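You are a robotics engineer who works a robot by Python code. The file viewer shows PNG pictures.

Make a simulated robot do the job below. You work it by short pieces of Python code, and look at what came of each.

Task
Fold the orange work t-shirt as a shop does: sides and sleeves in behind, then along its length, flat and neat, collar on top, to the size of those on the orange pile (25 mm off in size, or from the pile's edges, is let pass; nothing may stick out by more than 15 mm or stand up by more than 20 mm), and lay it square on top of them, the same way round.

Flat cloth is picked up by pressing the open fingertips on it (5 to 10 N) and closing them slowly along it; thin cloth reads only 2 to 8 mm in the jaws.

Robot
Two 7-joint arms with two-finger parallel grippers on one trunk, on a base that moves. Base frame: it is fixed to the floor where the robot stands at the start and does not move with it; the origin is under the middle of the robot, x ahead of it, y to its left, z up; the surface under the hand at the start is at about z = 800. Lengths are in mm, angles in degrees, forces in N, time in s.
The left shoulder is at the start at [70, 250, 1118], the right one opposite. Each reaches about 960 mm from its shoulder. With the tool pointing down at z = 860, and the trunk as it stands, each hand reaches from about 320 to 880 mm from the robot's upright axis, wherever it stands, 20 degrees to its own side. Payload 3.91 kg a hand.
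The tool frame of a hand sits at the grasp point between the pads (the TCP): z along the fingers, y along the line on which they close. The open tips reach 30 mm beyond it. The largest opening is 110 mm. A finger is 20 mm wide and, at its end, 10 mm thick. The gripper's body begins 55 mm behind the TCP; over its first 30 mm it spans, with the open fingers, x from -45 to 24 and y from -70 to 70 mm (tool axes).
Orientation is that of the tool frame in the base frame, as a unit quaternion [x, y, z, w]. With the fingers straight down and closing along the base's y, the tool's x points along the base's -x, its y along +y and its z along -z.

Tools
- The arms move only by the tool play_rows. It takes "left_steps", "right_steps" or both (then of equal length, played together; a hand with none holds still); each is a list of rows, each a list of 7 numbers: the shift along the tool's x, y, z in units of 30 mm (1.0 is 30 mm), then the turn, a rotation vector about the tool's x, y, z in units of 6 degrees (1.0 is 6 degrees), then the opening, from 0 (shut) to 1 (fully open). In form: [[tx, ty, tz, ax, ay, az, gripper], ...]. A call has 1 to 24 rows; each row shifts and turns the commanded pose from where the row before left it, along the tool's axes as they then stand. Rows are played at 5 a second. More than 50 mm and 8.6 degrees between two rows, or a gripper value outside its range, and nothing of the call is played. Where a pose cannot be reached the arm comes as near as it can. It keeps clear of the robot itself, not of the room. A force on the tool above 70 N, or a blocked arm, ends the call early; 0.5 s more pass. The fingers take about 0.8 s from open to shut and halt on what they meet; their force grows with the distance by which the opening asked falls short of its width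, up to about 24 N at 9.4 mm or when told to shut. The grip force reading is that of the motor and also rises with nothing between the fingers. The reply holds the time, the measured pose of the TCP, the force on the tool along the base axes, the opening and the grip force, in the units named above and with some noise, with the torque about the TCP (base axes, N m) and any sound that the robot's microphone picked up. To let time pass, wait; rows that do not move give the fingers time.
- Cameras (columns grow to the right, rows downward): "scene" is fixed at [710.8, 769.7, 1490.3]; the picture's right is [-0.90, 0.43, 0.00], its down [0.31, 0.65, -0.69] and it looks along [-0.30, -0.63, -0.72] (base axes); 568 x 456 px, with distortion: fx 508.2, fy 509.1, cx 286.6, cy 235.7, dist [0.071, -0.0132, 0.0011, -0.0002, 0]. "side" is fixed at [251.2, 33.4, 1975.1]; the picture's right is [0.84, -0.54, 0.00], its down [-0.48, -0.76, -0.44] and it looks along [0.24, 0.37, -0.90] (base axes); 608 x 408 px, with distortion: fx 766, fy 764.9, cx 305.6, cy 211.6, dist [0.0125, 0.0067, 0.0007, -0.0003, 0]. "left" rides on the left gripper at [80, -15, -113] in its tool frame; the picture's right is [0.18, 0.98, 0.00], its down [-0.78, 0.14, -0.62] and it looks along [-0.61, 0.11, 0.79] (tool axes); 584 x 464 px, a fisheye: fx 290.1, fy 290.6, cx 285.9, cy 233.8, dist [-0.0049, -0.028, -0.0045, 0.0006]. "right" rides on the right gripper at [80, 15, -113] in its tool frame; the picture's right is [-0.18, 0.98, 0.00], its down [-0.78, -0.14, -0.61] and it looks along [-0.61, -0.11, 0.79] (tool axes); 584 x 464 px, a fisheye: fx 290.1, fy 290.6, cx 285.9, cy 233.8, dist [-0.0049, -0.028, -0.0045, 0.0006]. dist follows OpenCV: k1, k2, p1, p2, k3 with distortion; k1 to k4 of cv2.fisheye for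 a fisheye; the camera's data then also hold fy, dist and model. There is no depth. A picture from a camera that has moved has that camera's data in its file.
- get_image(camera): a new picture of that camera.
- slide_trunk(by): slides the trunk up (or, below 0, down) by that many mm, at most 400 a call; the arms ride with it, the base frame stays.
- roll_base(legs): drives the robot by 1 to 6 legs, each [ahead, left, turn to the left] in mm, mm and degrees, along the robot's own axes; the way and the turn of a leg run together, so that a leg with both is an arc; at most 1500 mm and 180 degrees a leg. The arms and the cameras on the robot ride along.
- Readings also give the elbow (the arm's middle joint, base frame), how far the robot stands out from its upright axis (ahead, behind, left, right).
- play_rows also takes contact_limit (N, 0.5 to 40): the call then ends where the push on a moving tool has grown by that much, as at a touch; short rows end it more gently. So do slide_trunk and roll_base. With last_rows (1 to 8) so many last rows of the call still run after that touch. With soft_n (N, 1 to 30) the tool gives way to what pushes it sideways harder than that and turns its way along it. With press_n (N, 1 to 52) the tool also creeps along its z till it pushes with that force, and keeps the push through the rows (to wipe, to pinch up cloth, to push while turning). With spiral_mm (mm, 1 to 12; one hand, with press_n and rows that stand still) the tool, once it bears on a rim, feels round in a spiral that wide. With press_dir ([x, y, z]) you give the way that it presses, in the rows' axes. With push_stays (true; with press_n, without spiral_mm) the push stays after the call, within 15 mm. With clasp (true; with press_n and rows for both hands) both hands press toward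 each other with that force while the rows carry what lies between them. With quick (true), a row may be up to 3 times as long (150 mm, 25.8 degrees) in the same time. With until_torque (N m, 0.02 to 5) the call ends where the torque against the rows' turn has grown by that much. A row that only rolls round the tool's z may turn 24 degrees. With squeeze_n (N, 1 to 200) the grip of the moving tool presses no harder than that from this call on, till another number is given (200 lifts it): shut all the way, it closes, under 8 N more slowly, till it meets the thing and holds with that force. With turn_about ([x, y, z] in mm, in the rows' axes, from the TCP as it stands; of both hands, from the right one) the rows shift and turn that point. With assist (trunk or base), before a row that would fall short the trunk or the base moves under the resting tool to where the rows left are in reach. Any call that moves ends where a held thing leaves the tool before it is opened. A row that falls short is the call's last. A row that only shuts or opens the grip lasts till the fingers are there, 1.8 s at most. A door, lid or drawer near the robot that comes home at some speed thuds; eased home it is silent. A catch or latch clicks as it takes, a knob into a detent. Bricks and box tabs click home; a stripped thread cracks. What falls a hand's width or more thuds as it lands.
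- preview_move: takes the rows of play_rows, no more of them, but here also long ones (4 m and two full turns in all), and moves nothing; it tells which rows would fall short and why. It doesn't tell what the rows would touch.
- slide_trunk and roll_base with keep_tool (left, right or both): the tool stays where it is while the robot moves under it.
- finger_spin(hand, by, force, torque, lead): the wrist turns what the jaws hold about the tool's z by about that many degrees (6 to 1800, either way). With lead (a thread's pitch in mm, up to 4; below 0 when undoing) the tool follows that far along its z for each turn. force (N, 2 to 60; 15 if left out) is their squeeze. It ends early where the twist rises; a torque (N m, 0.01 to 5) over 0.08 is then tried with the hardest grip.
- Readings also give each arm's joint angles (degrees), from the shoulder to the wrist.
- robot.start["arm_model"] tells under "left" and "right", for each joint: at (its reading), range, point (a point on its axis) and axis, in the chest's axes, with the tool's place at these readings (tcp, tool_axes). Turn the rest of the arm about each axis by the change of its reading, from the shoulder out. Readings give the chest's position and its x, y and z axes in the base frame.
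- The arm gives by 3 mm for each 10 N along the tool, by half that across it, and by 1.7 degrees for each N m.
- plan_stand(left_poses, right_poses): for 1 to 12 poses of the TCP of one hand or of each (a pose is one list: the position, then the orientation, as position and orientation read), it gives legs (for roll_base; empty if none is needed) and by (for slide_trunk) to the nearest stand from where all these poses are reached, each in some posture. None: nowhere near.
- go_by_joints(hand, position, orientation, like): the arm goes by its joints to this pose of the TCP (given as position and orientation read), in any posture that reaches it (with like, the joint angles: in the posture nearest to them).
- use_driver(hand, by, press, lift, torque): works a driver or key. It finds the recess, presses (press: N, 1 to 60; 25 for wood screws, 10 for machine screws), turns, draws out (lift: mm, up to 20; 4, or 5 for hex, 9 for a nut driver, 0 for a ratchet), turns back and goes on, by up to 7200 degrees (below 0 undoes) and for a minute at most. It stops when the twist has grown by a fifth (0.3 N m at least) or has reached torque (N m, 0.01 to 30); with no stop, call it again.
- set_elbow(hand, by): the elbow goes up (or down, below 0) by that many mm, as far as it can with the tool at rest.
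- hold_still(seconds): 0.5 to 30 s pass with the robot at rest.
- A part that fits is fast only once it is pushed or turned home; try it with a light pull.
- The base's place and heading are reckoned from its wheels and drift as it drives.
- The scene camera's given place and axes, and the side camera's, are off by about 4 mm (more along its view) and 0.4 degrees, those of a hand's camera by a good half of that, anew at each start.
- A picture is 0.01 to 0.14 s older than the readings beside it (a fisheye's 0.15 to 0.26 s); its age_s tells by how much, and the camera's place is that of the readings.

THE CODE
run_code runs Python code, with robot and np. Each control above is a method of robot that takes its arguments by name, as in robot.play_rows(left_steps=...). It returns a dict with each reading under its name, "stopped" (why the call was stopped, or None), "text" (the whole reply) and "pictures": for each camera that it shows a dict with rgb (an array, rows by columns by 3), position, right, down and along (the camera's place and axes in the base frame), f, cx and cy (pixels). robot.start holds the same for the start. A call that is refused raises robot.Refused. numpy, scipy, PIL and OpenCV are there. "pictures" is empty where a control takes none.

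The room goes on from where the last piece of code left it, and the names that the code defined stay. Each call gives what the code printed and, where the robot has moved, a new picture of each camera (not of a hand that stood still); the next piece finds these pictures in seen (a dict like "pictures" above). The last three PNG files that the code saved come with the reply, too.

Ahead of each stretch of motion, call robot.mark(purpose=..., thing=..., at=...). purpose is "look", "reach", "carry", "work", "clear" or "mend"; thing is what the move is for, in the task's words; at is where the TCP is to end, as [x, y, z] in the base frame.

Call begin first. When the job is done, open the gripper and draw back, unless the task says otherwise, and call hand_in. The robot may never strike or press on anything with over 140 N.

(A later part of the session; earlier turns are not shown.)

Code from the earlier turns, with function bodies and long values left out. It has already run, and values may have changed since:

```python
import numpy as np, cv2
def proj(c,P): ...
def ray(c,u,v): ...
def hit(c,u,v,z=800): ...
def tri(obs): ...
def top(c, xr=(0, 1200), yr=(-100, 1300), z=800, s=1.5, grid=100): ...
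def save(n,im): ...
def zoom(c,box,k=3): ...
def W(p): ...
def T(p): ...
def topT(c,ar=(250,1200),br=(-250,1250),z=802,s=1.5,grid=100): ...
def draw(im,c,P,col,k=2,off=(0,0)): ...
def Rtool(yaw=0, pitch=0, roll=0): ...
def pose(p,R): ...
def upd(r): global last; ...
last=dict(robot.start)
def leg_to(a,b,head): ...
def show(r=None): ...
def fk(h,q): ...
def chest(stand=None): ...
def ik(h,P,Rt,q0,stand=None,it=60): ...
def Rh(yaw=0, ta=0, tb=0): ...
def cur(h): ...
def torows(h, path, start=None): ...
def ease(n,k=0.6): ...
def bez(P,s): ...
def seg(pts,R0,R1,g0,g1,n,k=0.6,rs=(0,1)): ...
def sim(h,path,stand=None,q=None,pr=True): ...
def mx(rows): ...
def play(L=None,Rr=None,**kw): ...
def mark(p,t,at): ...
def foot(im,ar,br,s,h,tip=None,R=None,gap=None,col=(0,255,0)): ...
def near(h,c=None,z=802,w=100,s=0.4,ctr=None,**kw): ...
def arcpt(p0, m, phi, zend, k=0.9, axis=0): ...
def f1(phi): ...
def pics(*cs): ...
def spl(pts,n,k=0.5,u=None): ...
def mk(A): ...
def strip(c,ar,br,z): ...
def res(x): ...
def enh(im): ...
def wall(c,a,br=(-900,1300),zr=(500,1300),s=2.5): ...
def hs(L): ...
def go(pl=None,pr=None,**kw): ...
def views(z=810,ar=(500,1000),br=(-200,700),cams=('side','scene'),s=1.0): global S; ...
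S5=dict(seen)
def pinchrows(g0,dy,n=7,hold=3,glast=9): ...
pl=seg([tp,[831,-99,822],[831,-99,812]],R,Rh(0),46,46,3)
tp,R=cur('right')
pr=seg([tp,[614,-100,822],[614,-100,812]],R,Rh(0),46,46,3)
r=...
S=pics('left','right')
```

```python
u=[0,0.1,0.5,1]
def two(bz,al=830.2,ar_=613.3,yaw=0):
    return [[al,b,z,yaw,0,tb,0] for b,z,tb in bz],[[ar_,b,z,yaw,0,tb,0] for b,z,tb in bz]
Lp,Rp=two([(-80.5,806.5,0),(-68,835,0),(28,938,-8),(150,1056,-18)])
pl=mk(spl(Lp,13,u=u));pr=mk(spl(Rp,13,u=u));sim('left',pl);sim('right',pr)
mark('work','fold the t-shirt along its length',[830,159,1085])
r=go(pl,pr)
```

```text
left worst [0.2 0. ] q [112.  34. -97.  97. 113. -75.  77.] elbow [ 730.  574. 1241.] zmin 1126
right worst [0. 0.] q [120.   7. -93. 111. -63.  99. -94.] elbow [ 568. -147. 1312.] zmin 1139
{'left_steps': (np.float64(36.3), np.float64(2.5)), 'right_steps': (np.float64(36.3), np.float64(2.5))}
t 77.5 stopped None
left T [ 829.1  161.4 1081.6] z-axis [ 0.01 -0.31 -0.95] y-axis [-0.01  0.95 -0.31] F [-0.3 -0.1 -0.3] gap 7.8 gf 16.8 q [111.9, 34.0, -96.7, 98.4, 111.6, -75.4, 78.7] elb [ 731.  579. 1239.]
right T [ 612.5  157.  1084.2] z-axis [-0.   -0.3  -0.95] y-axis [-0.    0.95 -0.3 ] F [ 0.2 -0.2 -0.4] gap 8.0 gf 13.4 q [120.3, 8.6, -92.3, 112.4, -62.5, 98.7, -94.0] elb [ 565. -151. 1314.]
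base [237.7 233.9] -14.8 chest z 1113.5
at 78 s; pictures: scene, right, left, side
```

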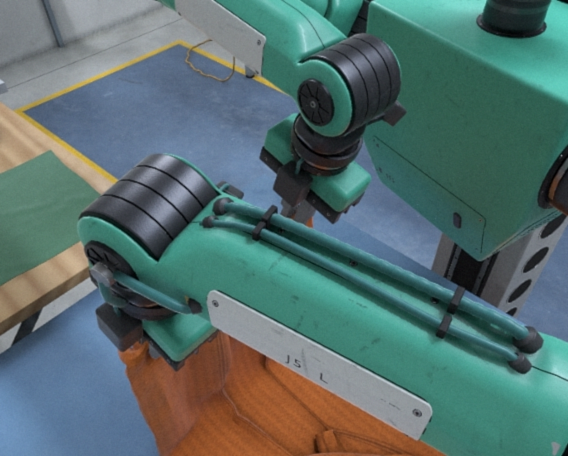

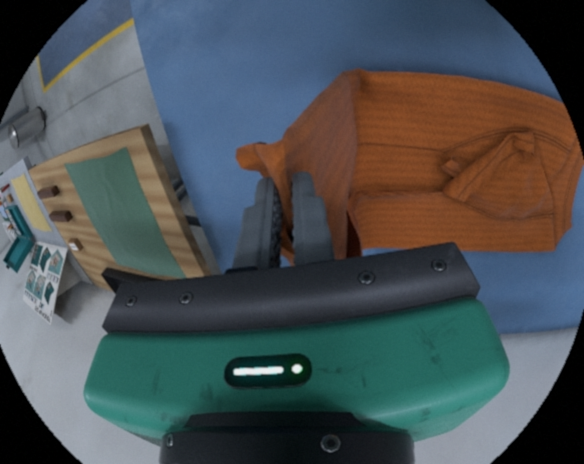

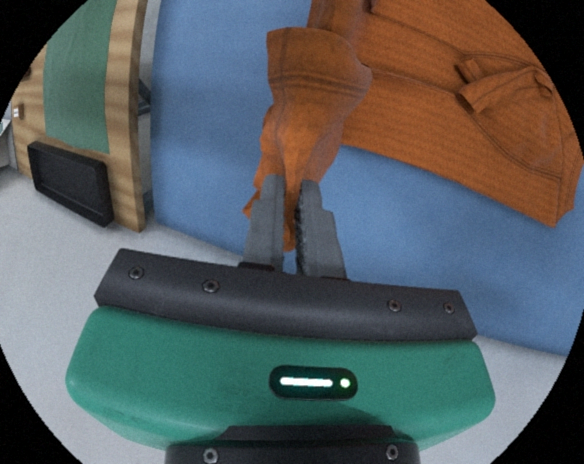

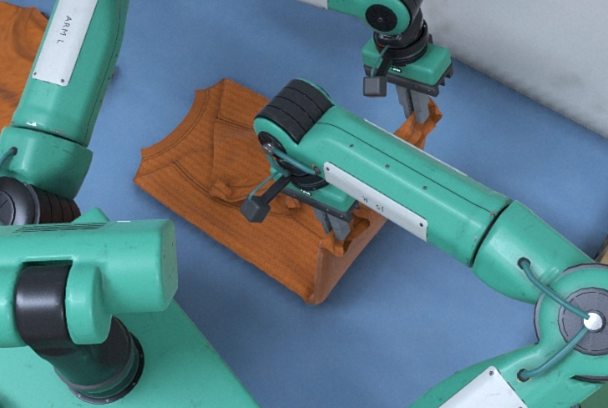

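```python
lg=leg_to(237.7,374,-14.8);print(lg)
mark('work','fold the t-shirt along its length',[829,301,1082])
r=upd(robot.roll_base(legs=[lg]));show(r)
views(cams=('side','right','left'))
```

```text
[-35.796865821563365, 135.4120660898988, -8.881784197001252e-16]
t 79.5 stopped None
left T [ 828.8  303.2 1081.7] z-axis [ 0.01 -0.31 -0.95] y-axis [-0.01  0.95 -0.31] F [-0.1  0.2 -0.2] gap 7.8 gf 16.7 q [111.9, 34.0, -96.7, 98.4, 111.6, -75.4, 78.7] elb [ 730.  718. 1239.]
right T [ 611.8  298.6 1084.2] z-axis [-0.   -0.3  -0.95] y-axis [-0.    0.95 -0.3 ] F [ 0.1 -0.2 -0.1] gap 8.0 gf 13.3 q [120.3, 8.5, -92.3, 112.4, -62.5, 98.7, -94.0] elb [ 565.  -10. 1314.]
base [235.4 373.2] -14.9 chest z 1113.5
at 80 s; pictures: scene, right, left, side, a.png
```

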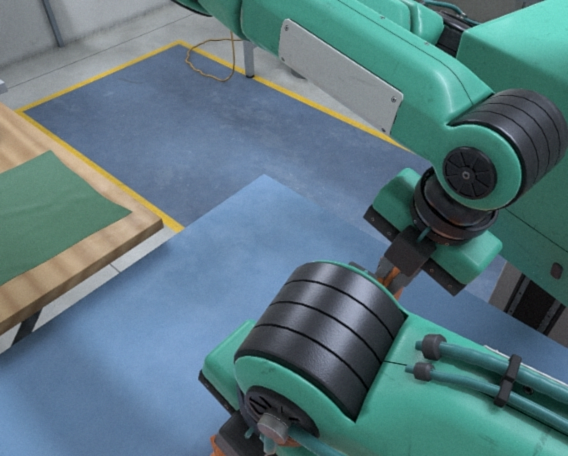

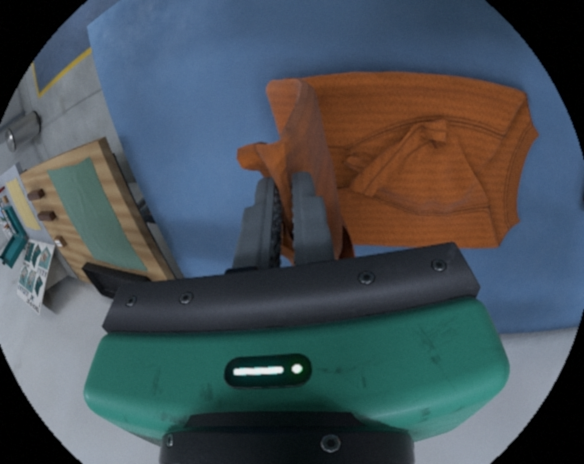

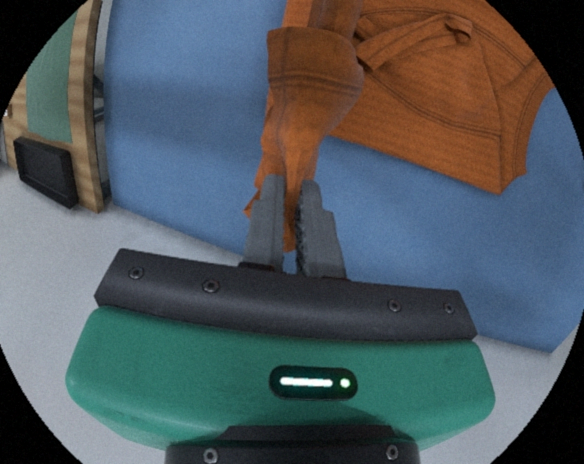

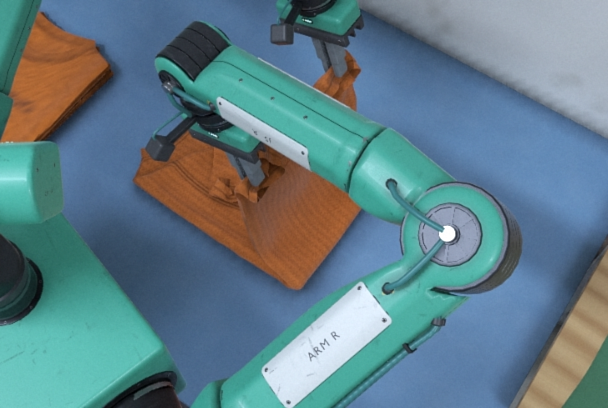

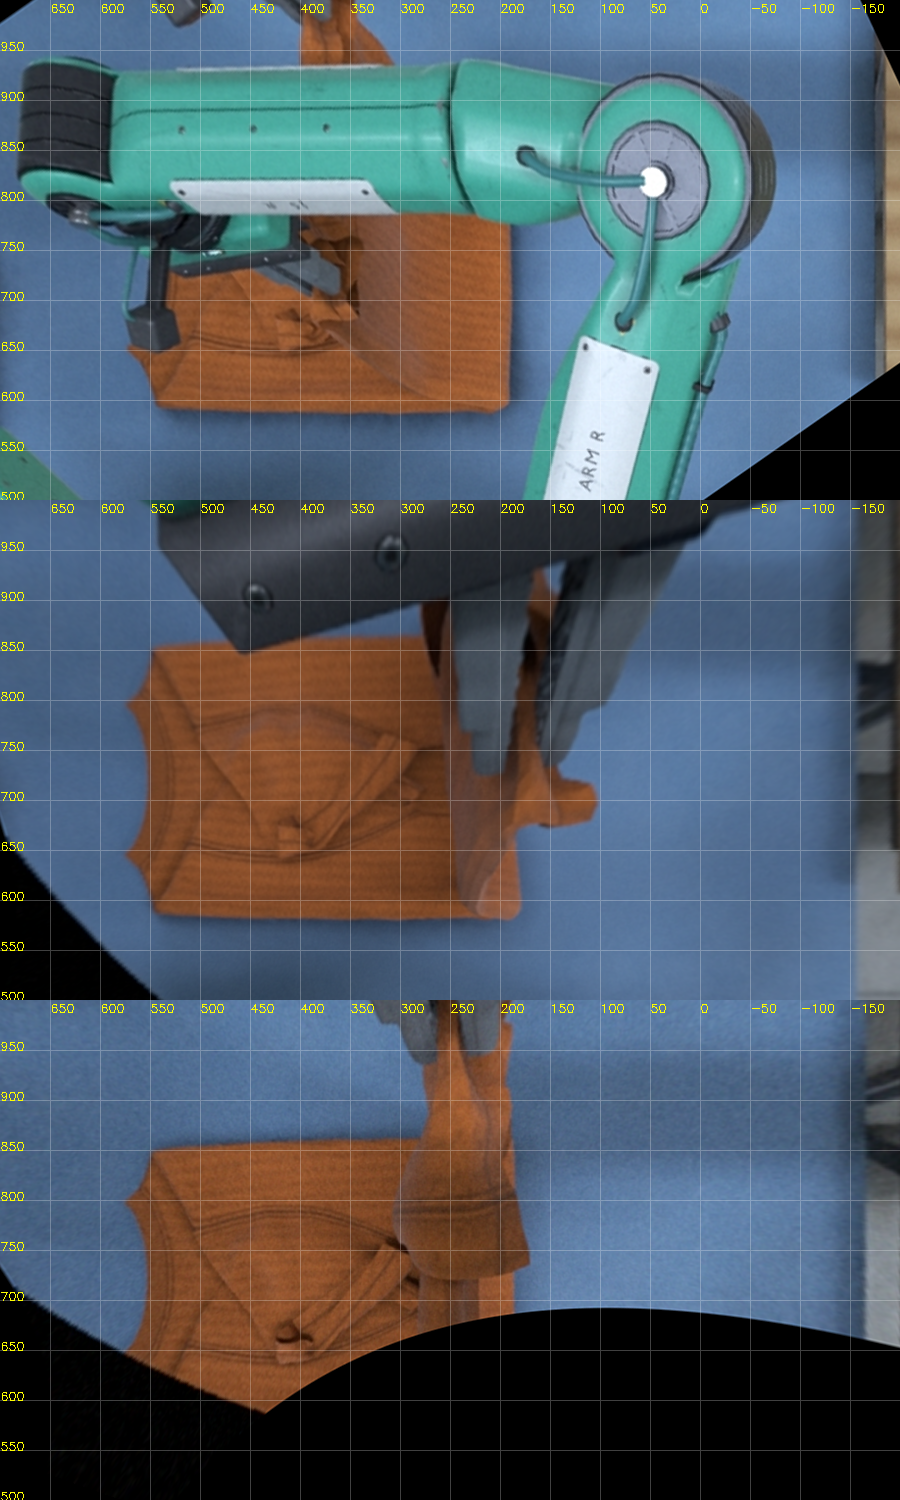

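```python
tl=cur('left')[0];tr=cur('right')[0];print(tl,tr)
Lp=[[*tl,0,0,-18,0],[832,322,1076,0,0,-20,0],[833,352,1068,0,0,-23,0]]
Rp=[[*tr,0,0,-18,0],[613,320,1077,0,0,-20,0],[614,352,1068,0,0,-23,0]]
mark('work','fold the t-shirt along its length',[833,364,1096])
r=go(mk(spl(Lp,5)),mk(spl(Rp,5)))
views(cams=('side','right','left'),br=(100,700),ar=(520,940))
```

```text
[ 829.02284351  293.98725977 1053.15154226] [ 611.80981614  289.53077768 1055.6000022 ]
{'left_steps': (np.float64(15.9), np.float64(1.4)), 'right_steps': (np.float64(16.5), np.float64(1.4))}
t 82.5 stopped None
left T [ 832.6  361.9 1095.2] z-axis [-0.   -0.39 -0.92] y-axis [-0.    0.92 -0.39] F [-0.4 -0.1 -0.3] gap 7.7 gf 16.7 q [111.2, 44.1, -94.0, 102.8, 113.6, -75.1, 73.5] elb [ 708.  783. 1221.]
right T [ 614.8  362.1 1095.8] z-axis [ 0.   -0.39 -0.92] y-axis [-0.    0.92 -0.39] F [ 0.  -0.2 -0.4] gap 7.8 gf 13.4 q [125.9, -3.3, -94.6, 102.8, -57.8, 99.6, -94.2] elb [ 566.   74. 1345.]
base [235.4 373. ] -14.9 chest z 1113.1
at 83 s; pictures: scene, right, left, side, a.png
```

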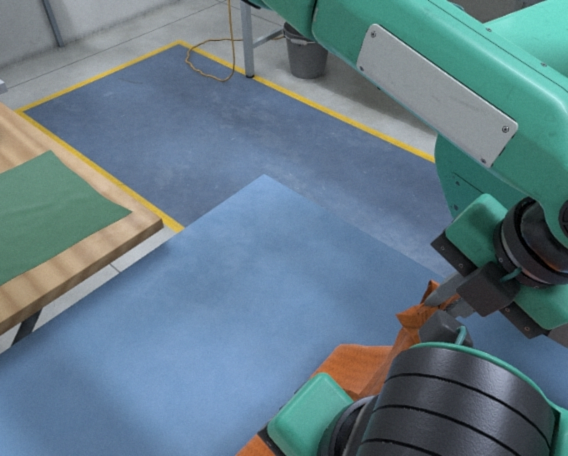

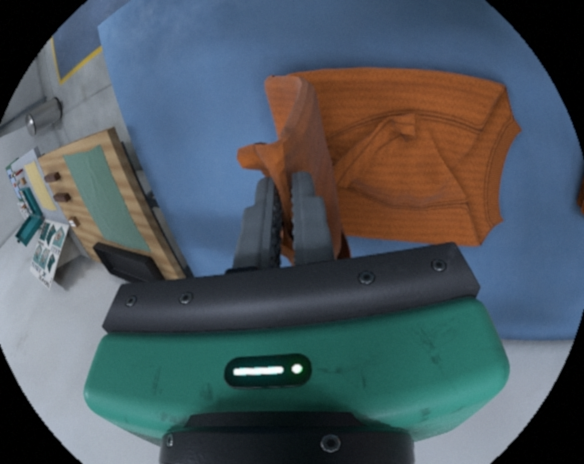

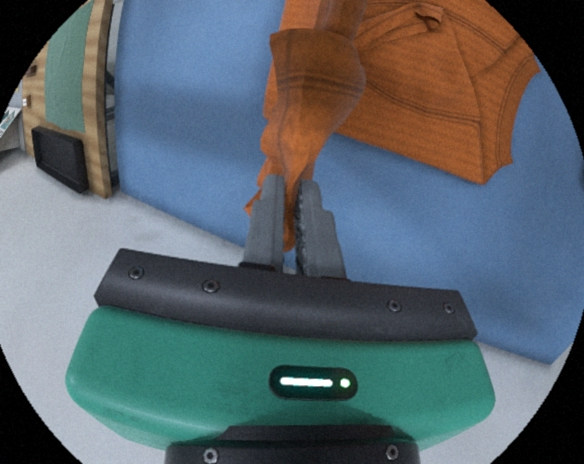

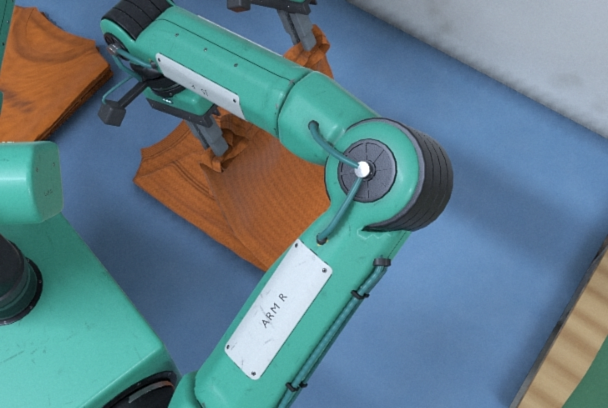

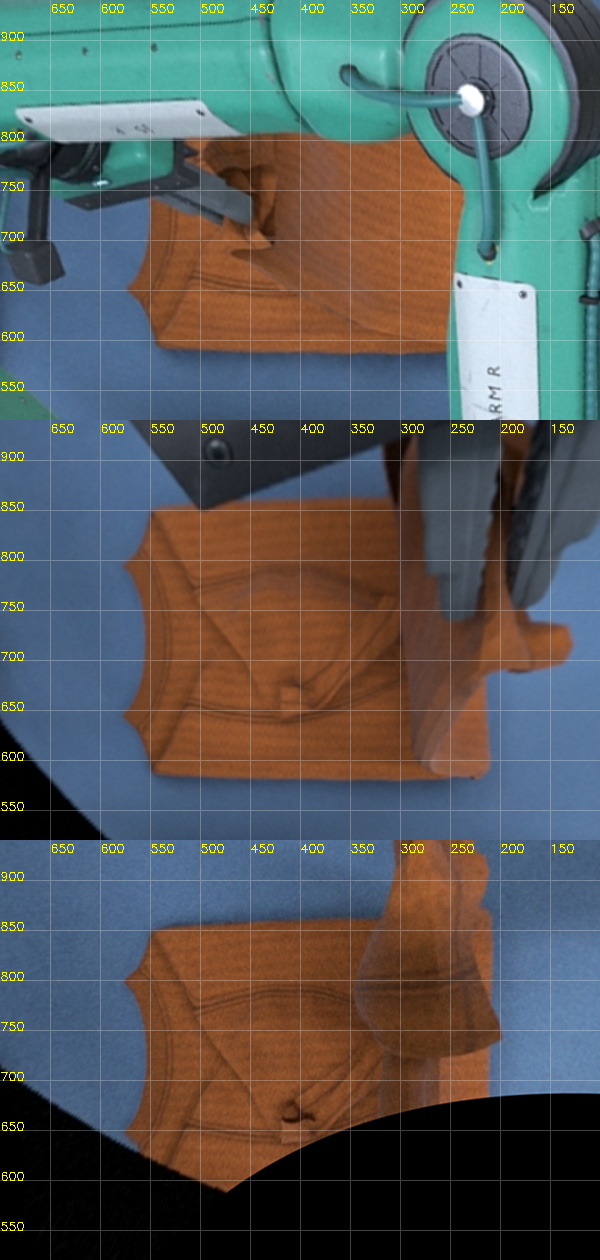

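```python
tl=cur('left')[0];tr=cur('right')[0]
u=[0,0.5,1]
Lp=[[*tl,0,0,-23,0],[828,440,960,0,0,-32,0],[823,494,830,0,0,-40,0]]
Rp=[[*tr,0,0,-23,0],[610,440,960,0,0,-32,0],[606,494,830,0,0,-40,0]]
pl=mk(spl(Lp,12,u=u));pr=mk(spl(Rp,12,u=u));sim('left',pl);sim('right',pr)
mark('work','fold the t-shirt along its length',[823,513,853])
r=go(pl,pr)
views(cams=('side','right','left'),br=(100,700),ar=(520,940),z=815)
```

```text
left worst [0. 0.] q [  84.   71. -101.  111.  113.  -45.   40.] elbow [ 607.  920. 1094.] zmin 1094
right worst [70.3 10.1] q [  83.  -20. -100.   91.  -92.  112.  -82.] elbow [ 636.  172. 1067.] zmin 1067
NOT PLAYED: right hand would fall short: row 7, 8, 9, 10, 11, 12 (row 7: joint 2, 6 at its end (1 is at the shoulder); short by 16.0 mm and 1.0 degrees; no clear posture reaches the last pose from here; it does with the base 0.0 mm ahead and 100.0 to the left; it does with the tool turned by [13.0, 23.0, -14.0] degrees about the base axes; with assist the robot looks for a place from which the rows are in reach)
at 83 s; pictures: scene, side, a.png
```

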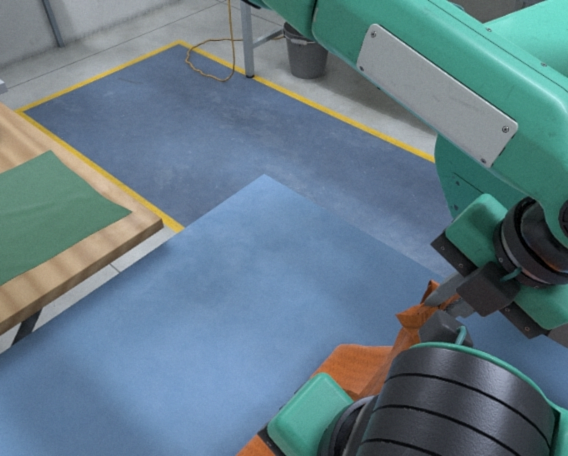

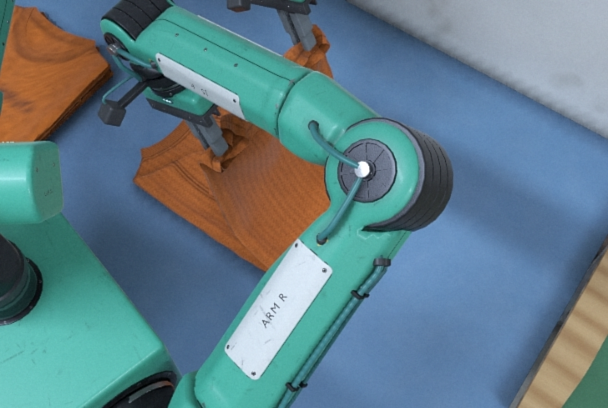

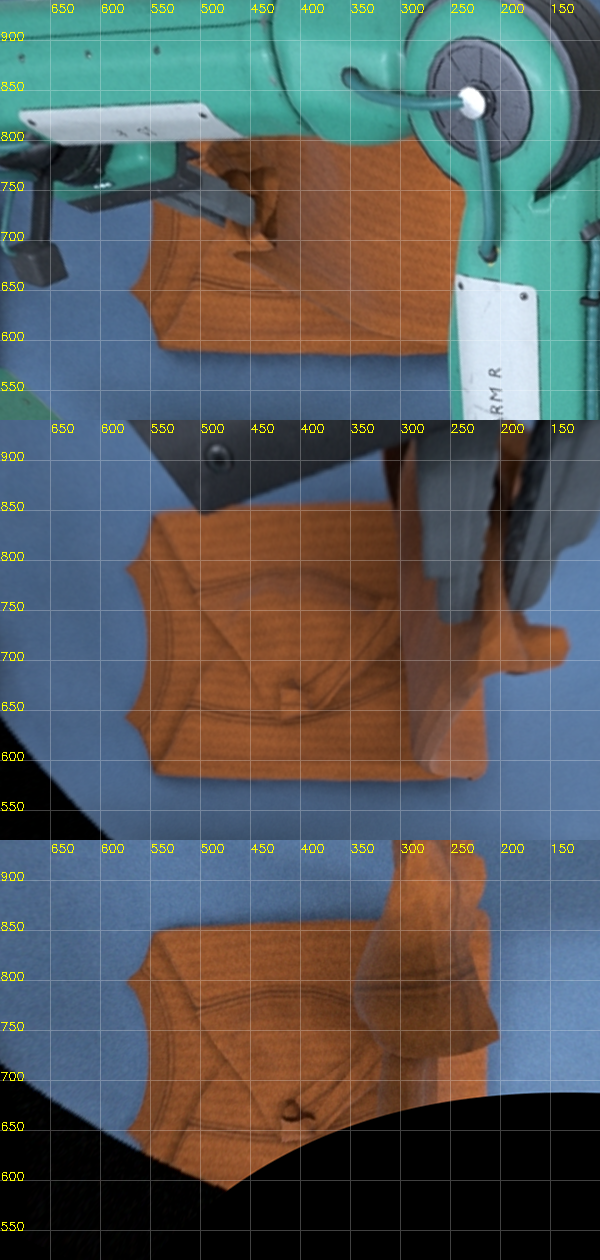

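```python
for tb in(-25,-20,-15):
    Rp=[[*tr,0,0,-23,0],[610,440,960,0,0,(tb-23)/2,0],[606,494,830,0,0,tb,0]]
    pr=mk(spl(Rp,12,u=u));q=sim('right',pr)
    sw=mk(np.array([[606,510,820,0,0,tb/2,20],[606,540,818,0,0,0,20],[606,570,818,0,0,5,20]],float));sim('right',sw,q=q)
    print(tb,robot.preview_move(left_steps=torows('left',pl+[pl[-1]]*3),right_steps=torows('right',pr+sw))['text'])
```

```text
right worst [31.6  3.9] q [ 77. -20. -94.  91. -99. 112. -83.] elbow [ 630.  174. 1029.] zmin 1029
right worst [10.6  1.1] q [  72.  -20.  -90.   91. -107.   91.  -85.] elbow [ 622.  176. 1002.] zmin 959
-25 right hand would fall short: row 10, 11, 12, 13 (row 10: joint 2, 6 at its end (1 is at the shoulder); short by 24.0 mm and 0.0 degrees; another posture of the arm reaches the last pose; with assist the robot looks for a place from which the rows are in reach)
right worst [18.6  2.2] q [  75.  -20.  -91.   91. -102.  112.  -84.] elbow [ 626.  175. 1015.] zmin 1015
right worst [4.8 0.6] q [  72.  -20.  -90.   91. -107.   91.  -85.] elbow [ 622.  176. 1002.] zmin 987
-20 every row is in reach
right worst [5.4 0.6] q [  74.  -20.  -90.   91. -104.  110.  -84.] elbow [ 625.  175. 1010.] zmin 1010
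right worst [4.8 0.6] q [  72.  -20.  -90.   91. -107.   91.  -85.] elbow [ 622.  176. 1002.] zmin 986
-15 every row is in reach
at 83 s; pictures: scene, side
```

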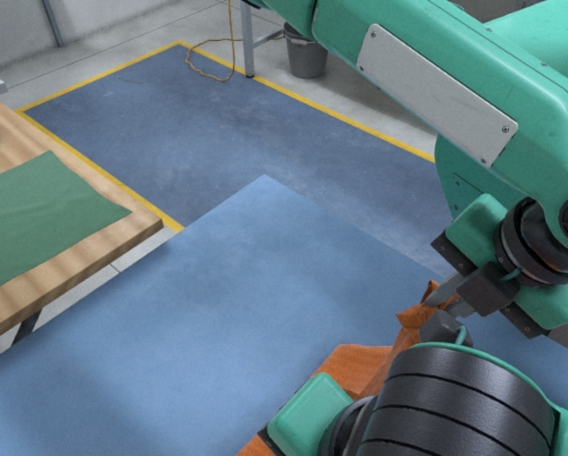

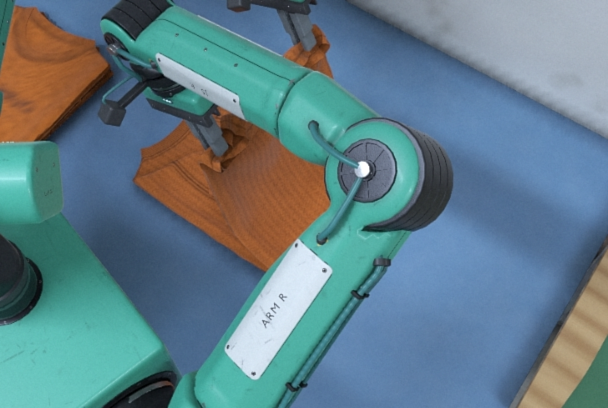

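```python
Lp=[[*tl,0,0,-23,0],[828,440,960,0,0,-28,0],[823,494,830,0,0,-32,0]]
Rp=[[*tr,0,0,-23,0],[610,440,960,0,0,-20,0],[606,494,830,0,0,-16,0]]
pl=mk(spl(Lp,12,u=u));pr=mk(spl(Rp,12,u=u))
mark('work','fold the t-shirt along its length',[823,510,855])
r=go(pl,pr)
views(cams=('side','right','left'),br=(100,700),ar=(520,940),z=815)
```

```text
{'left_steps': (np.float64(29.6), np.float64(1.0)), 'right_steps': (np.float64(28.9), np.float64(0.8))}
t 87.0 stopped None
left T [824.5 508.1 855.4] z-axis [ 0.   -0.53 -0.85] y-axis [ 0.    0.85 -0.53] F [-0.   0.2  0.3] gap 7.5 gf 16.1 q [88.2, 68.3, -102.6, 112.8, 103.5, -50.4, 50.8] elb [ 622.  909. 1104.]
right T [607.1 501.9 858.4] z-axis [-0.   -0.28 -0.96] y-axis [ 0.    0.96 -0.28] F [0.  0.  0.2] gap 7.8 gf 12.8 q [93.5, -23.3, -102.5, 90.4, -84.8, 91.9, -81.9] elb [ 635.  194. 1131.]
base [235.4 373. ] -14.9 chest z 1113.1
at 87 s; pictures: scene, right, left, side, a.png
```

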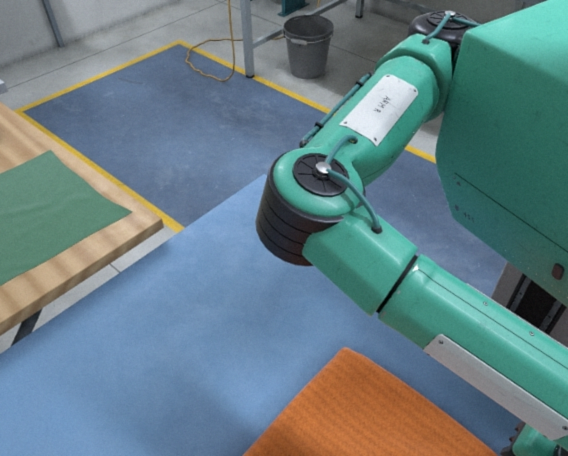

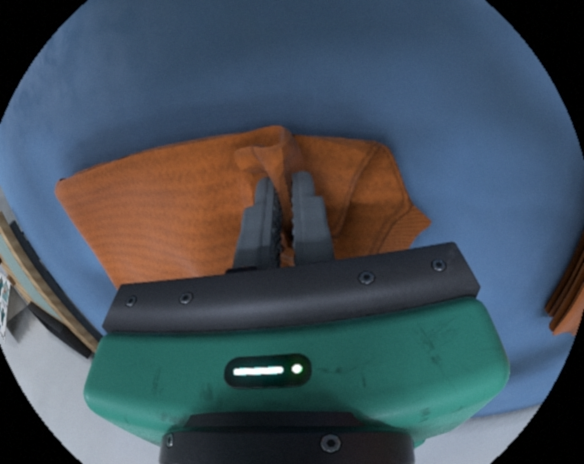

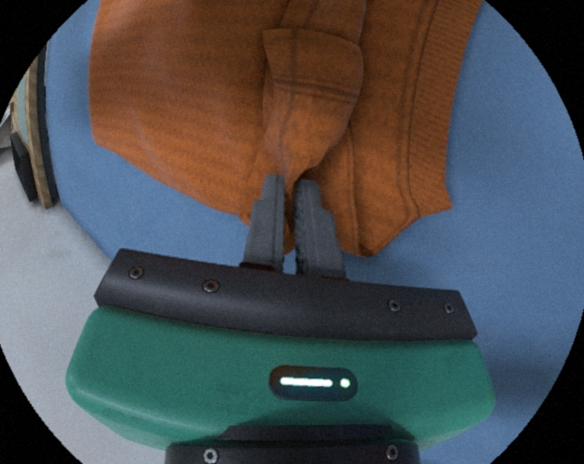

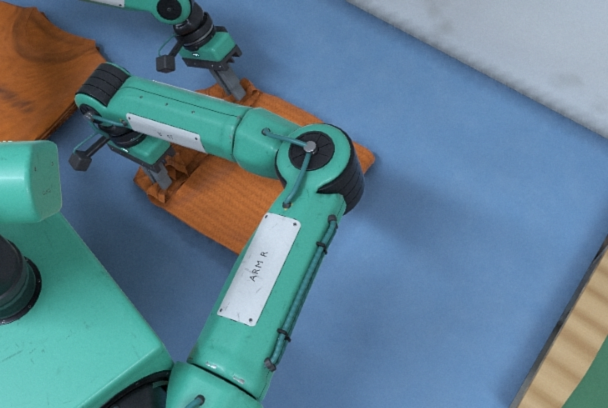

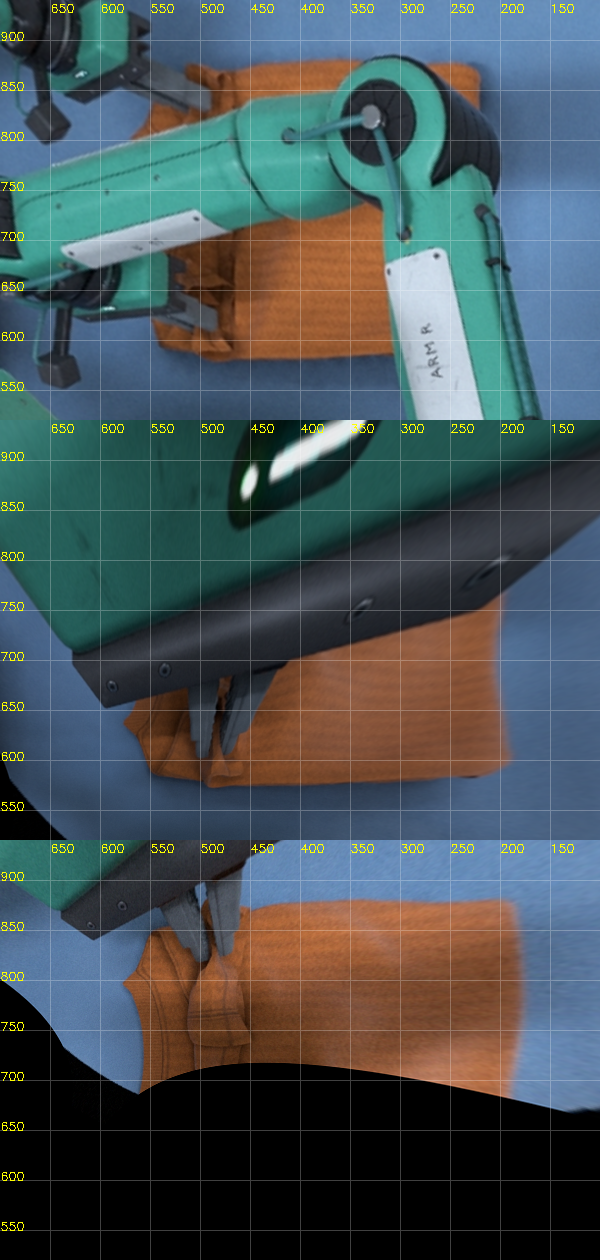

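```python
sw=[(497,827,1,16),(503,823,.8,26),(511,820,.6,26),(522,818,.4,26),(534,817,.2,26),(546,816,0,26),(558,816,0,26),(566,819,-.1,26),(570,835,-.2,30),(562,865,-.2,36),(540,900,-.2,40)]
Lp=[[823,b,z+1.5*max(t,0),0,0,-32*t if t>0 else -30*t,g] for b,z,t,g in sw]
Rp=[[607,b,z,0,0,-16*t if t>0 else -30*t,g] for b,z,t,g in sw]
mark('clear','let go of the hem',[823,537,930])
r=go(mk(np.array(Lp,float)),mk(np.array(Rp,float)))
views(cams=('side','right','left'),br=(100,700),ar=(520,940),z=815)
```

```text
{'left_steps': (np.float64(41.3), np.float64(6.4)), 'right_steps': (np.float64(41.3), np.float64(3.2))}
t 90.4 stopped None
left T [822.6 535.8 929.5] z-axis [ 0.    0.1  -0.99] y-axis [-0.    0.99  0.1 ] F [0.  0.1 0. ] gap 40.3 gf 0.1 q [105.2, 56.7, -107.5, 113.6, 93.3, -87.9, 70.2] elb [ 674.  853. 1168.]
right T [606.2 535.8 929.6] z-axis [-0.    0.1  -0.99] y-axis [-0.    0.99  0.1 ] F [ 0.3 -0.3 -0.1] gap 40.2 gf 0.0 q [92.0, -16.3, -90.0, 97.7, -89.4, 83.3, -80.7] elb [ 641.  147. 1125.]
base [235.4 373. ] -14.9 chest z 1111.6
at 90 s; pictures: scene, right, left, side, a.png
```

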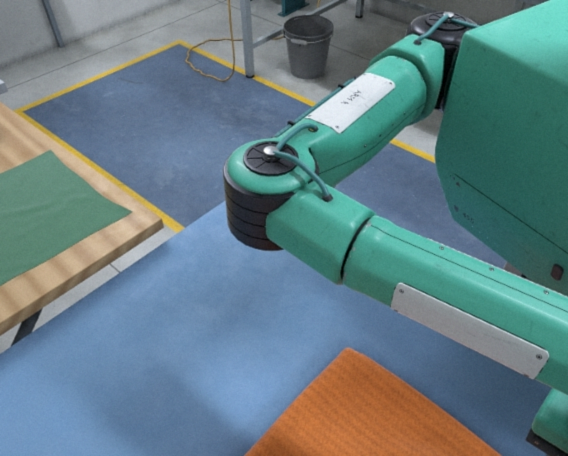

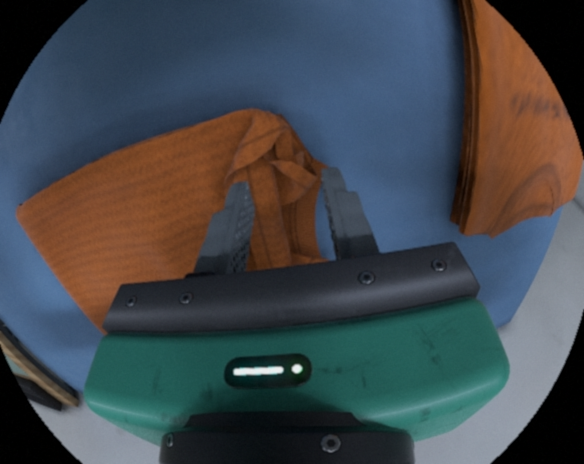

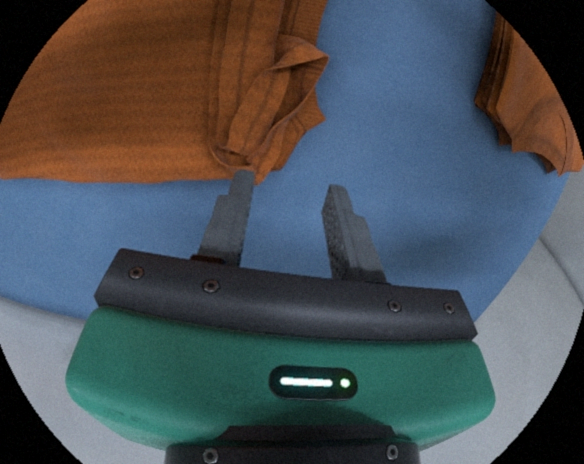

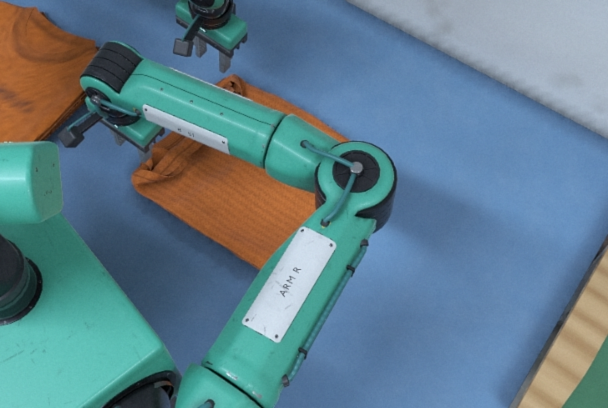

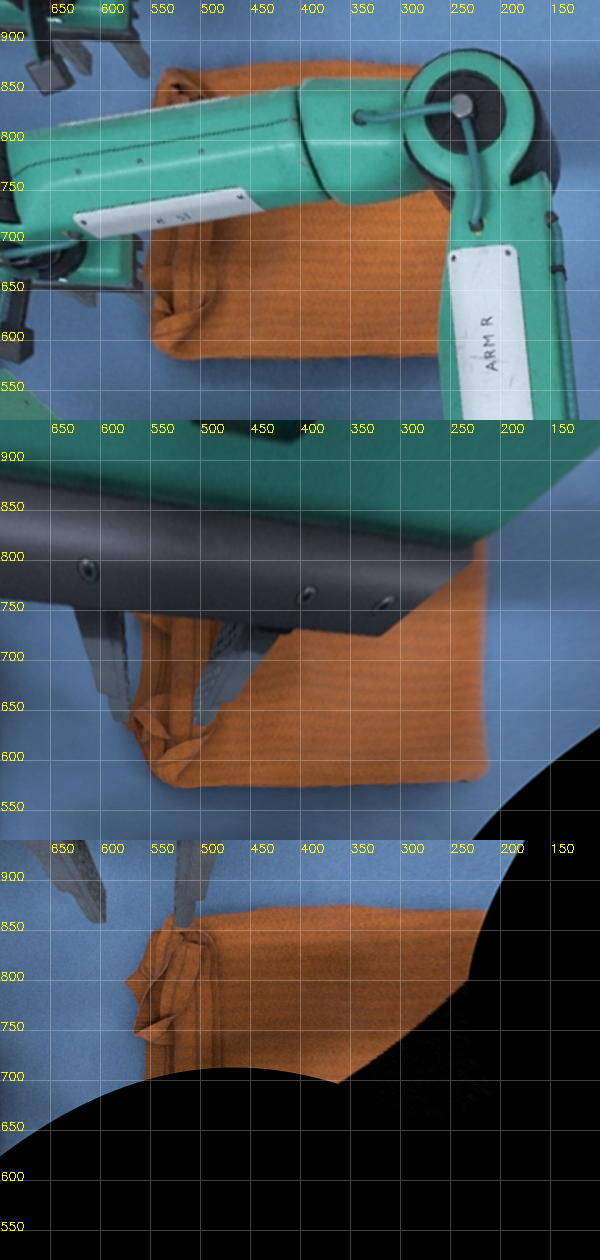

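```python
S6=dict(seen)
save('a.png',hs([zoom(S6['left'],(180,0,350,200),4),zoom(S6['right'],(200,90,370,290),4)]))
save('b.png',zoom(S6['side'],(120,60,280,220),6))
for k in('left','right','side'):print(k,T(S6[k]['position']).round(0))
```

```text
left [ 742.  510. 1040.]
right [ 527.  537. 1043.]
side [ 245.  -65. 1975.]
at 90 s; pictures: a.png, b.png
```

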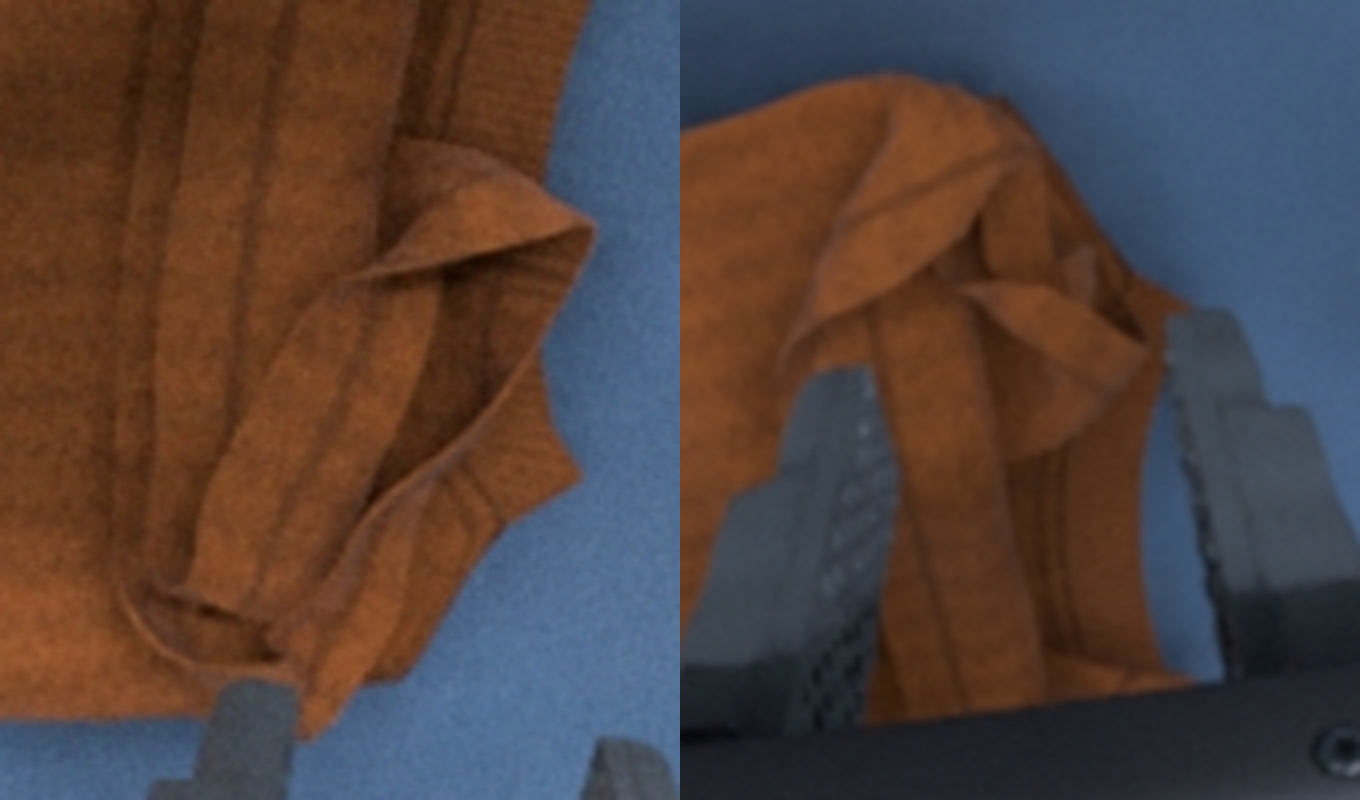

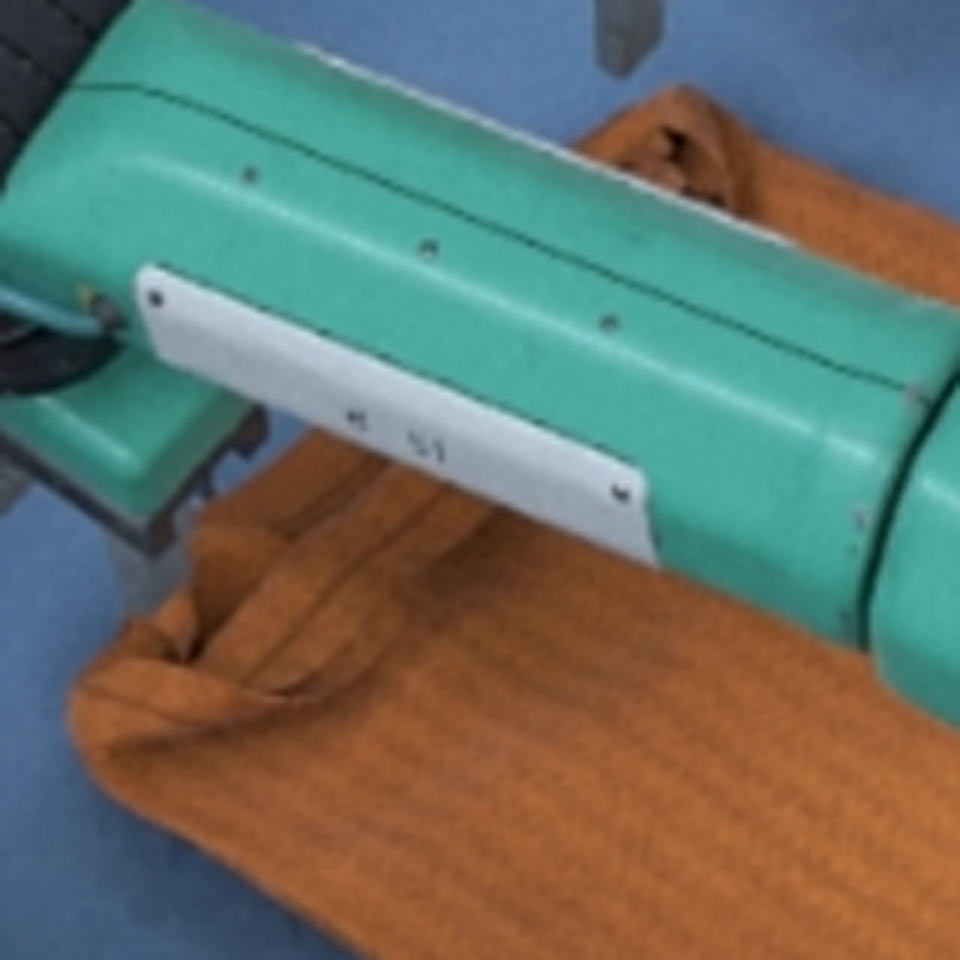

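```python
def iron_down(pL,pR,RL,RR,g0=6,n=7,zc=816):
    tp,R=cur('left');pl=seg([tp,[pL[0],pL[1],max(tp[2],860)],[pL[0],pL[1],zc]],R,RL,last['left_finger_gap'],g0,n) if pL is not None else None
    tp,R=cur('right');pr=seg([tp,[pR[0],pR[1],max(tp[2],860)],[pR[0],pR[1],zc]],R,RR,last['right_finger_gap'],g0,n) if pR is not None else None
    return go(pl,pr)
def ironrows(g0,g1,sg=1,n=9,pre=3):
    return [[0,0,0,0,0,0,g0/110]]*pre+[[0,sg*(g1-g0)/2/n/30,0,0,0,0,(g0+(g1-g0)*(i+1)/n)/110] for i in range(n)]
mark('work','smooth the hem',[812,510,842])
r=iron_down([812,462],[632,462],Rh(0),Rh(0))
if r is not None:
    r=upd(robot.play_rows(left_steps=ironrows(6,98),right_steps=ironrows(6,98),press_n=4));show(r)
S=pics('left','right')
save('a.png',hs([zoom(S['left'],(120,0,460,260),2),zoom(S['right'],(120,40,460,300),2)]))
```

```text
{'left_steps': (np.float64(21.9), np.float64(1.1)), 'right_steps': (np.float64(22.1), np.float64(1.1))}
t 93.5 stopped None
left T [812.3 463.7 846.5] z-axis [-0.  0. -1.] y-axis [-0.  1.  0.] F [-0.1 -0.2  0.2] gap 5.8 gf 0.1 q [96.5, 48.6, -109.6, 111.8, 88.5, -74.9, 77.4] elb [ 710.  807. 1137.]
right T [631.5 462.1 846.3] z-axis [-0.    0.01 -1.  ] y-axis [-0.    1.    0.01] F [ 0.1 -0.2  0.1] gap 6.1 gf 0.0 q [87.6, -8.8, -99.1, 100.8, -94.3, 81.4, -84.7] elb [ 642.   93. 1092.]
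base [235.4 373. ] -14.9 chest z 1111.3
t 96.7 stopped None
left T [811.5 509.2 841.4] z-axis [ 0. -0. -1.] y-axis [ 0.  1. -0.] F [-0.1 -1.4  2.7] gap 95.7 gf 0.4 q [96.1, 55.4, -109.9, 114.0, 86.8, -74.7, 73.2] elb [ 685.  845. 1131.]
right T [631.5 508.3 841.5] z-axis [-0. -0. -1.] y-axis [-0.  1. -0.] F [ 0.3 -1.5  3.1] gap 97.3 gf 0.0 q [86.8, -15.7, -99.3, 93.7, -93.8, 82.1, -84.9] elb [ 641.  142. 1087.]
base [235.4 373. ] -15.0 chest z 1111.4
at 97 s; pictures: scene, right, left, side, a.png
```

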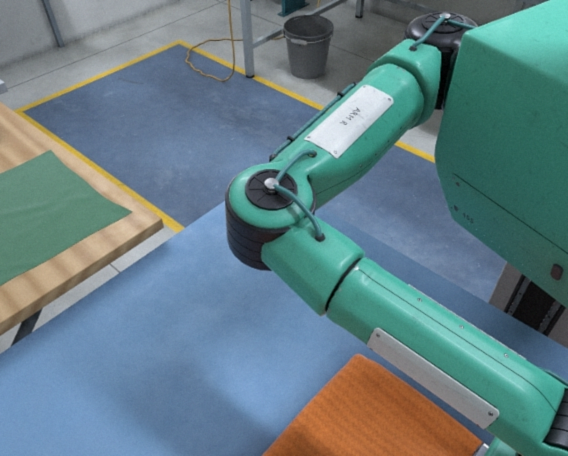

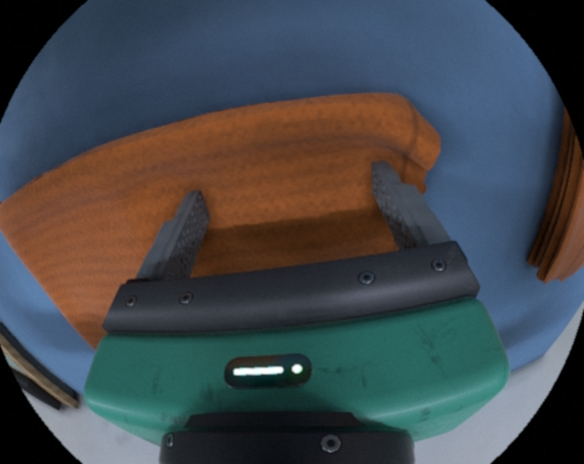

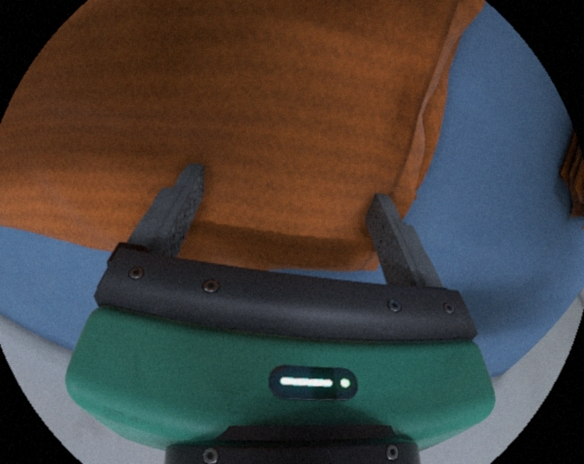

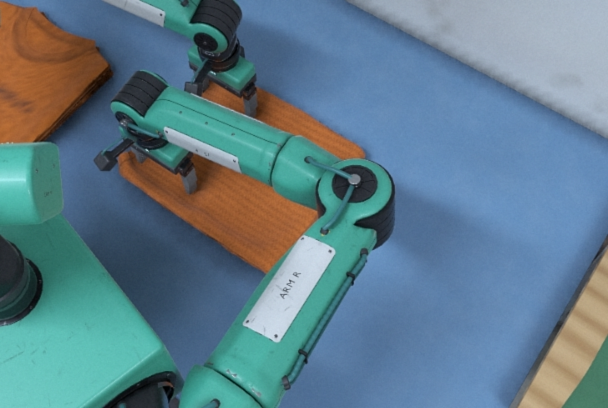

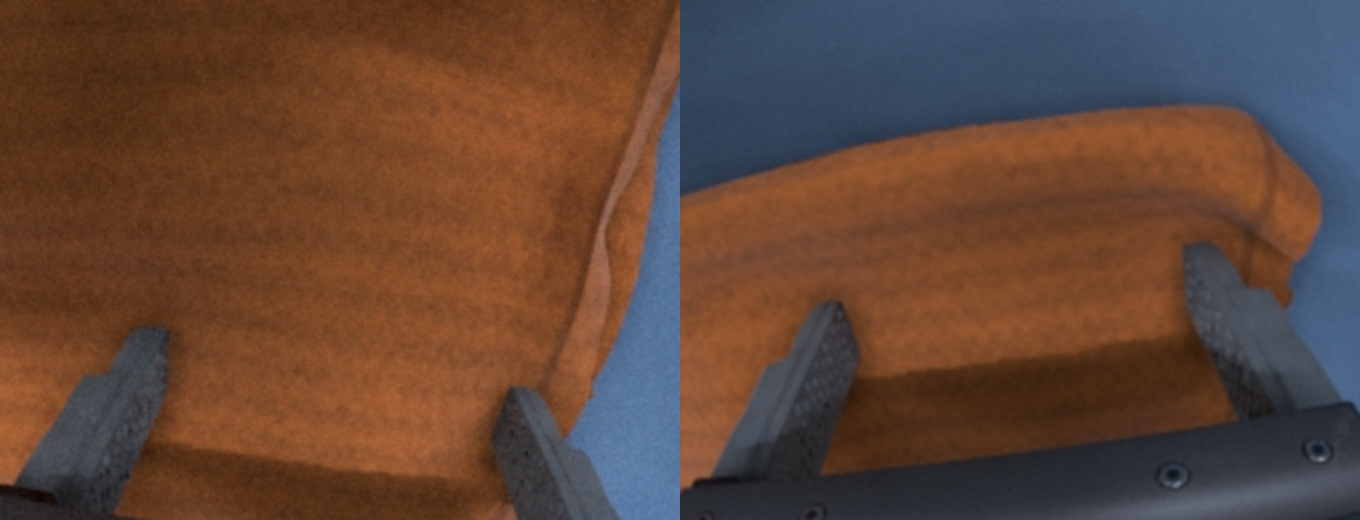

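```python
S7=dict(seen)
save('a.png',np.vstack([hs([topT(S7[k],(520,940),(150,680),812,0.8,50) for k in('left','right')]),hs([topT(S7[k],(520,940),(150,680),815,0.8,50) for k in('side','scene')])]))
save('b.png',hs([topT(c['scene'],(520,940),(150,450),815,0.8,50) for c in(S6,S7)]))
```

```text
at 97 s; pictures: a.png, b.png
```

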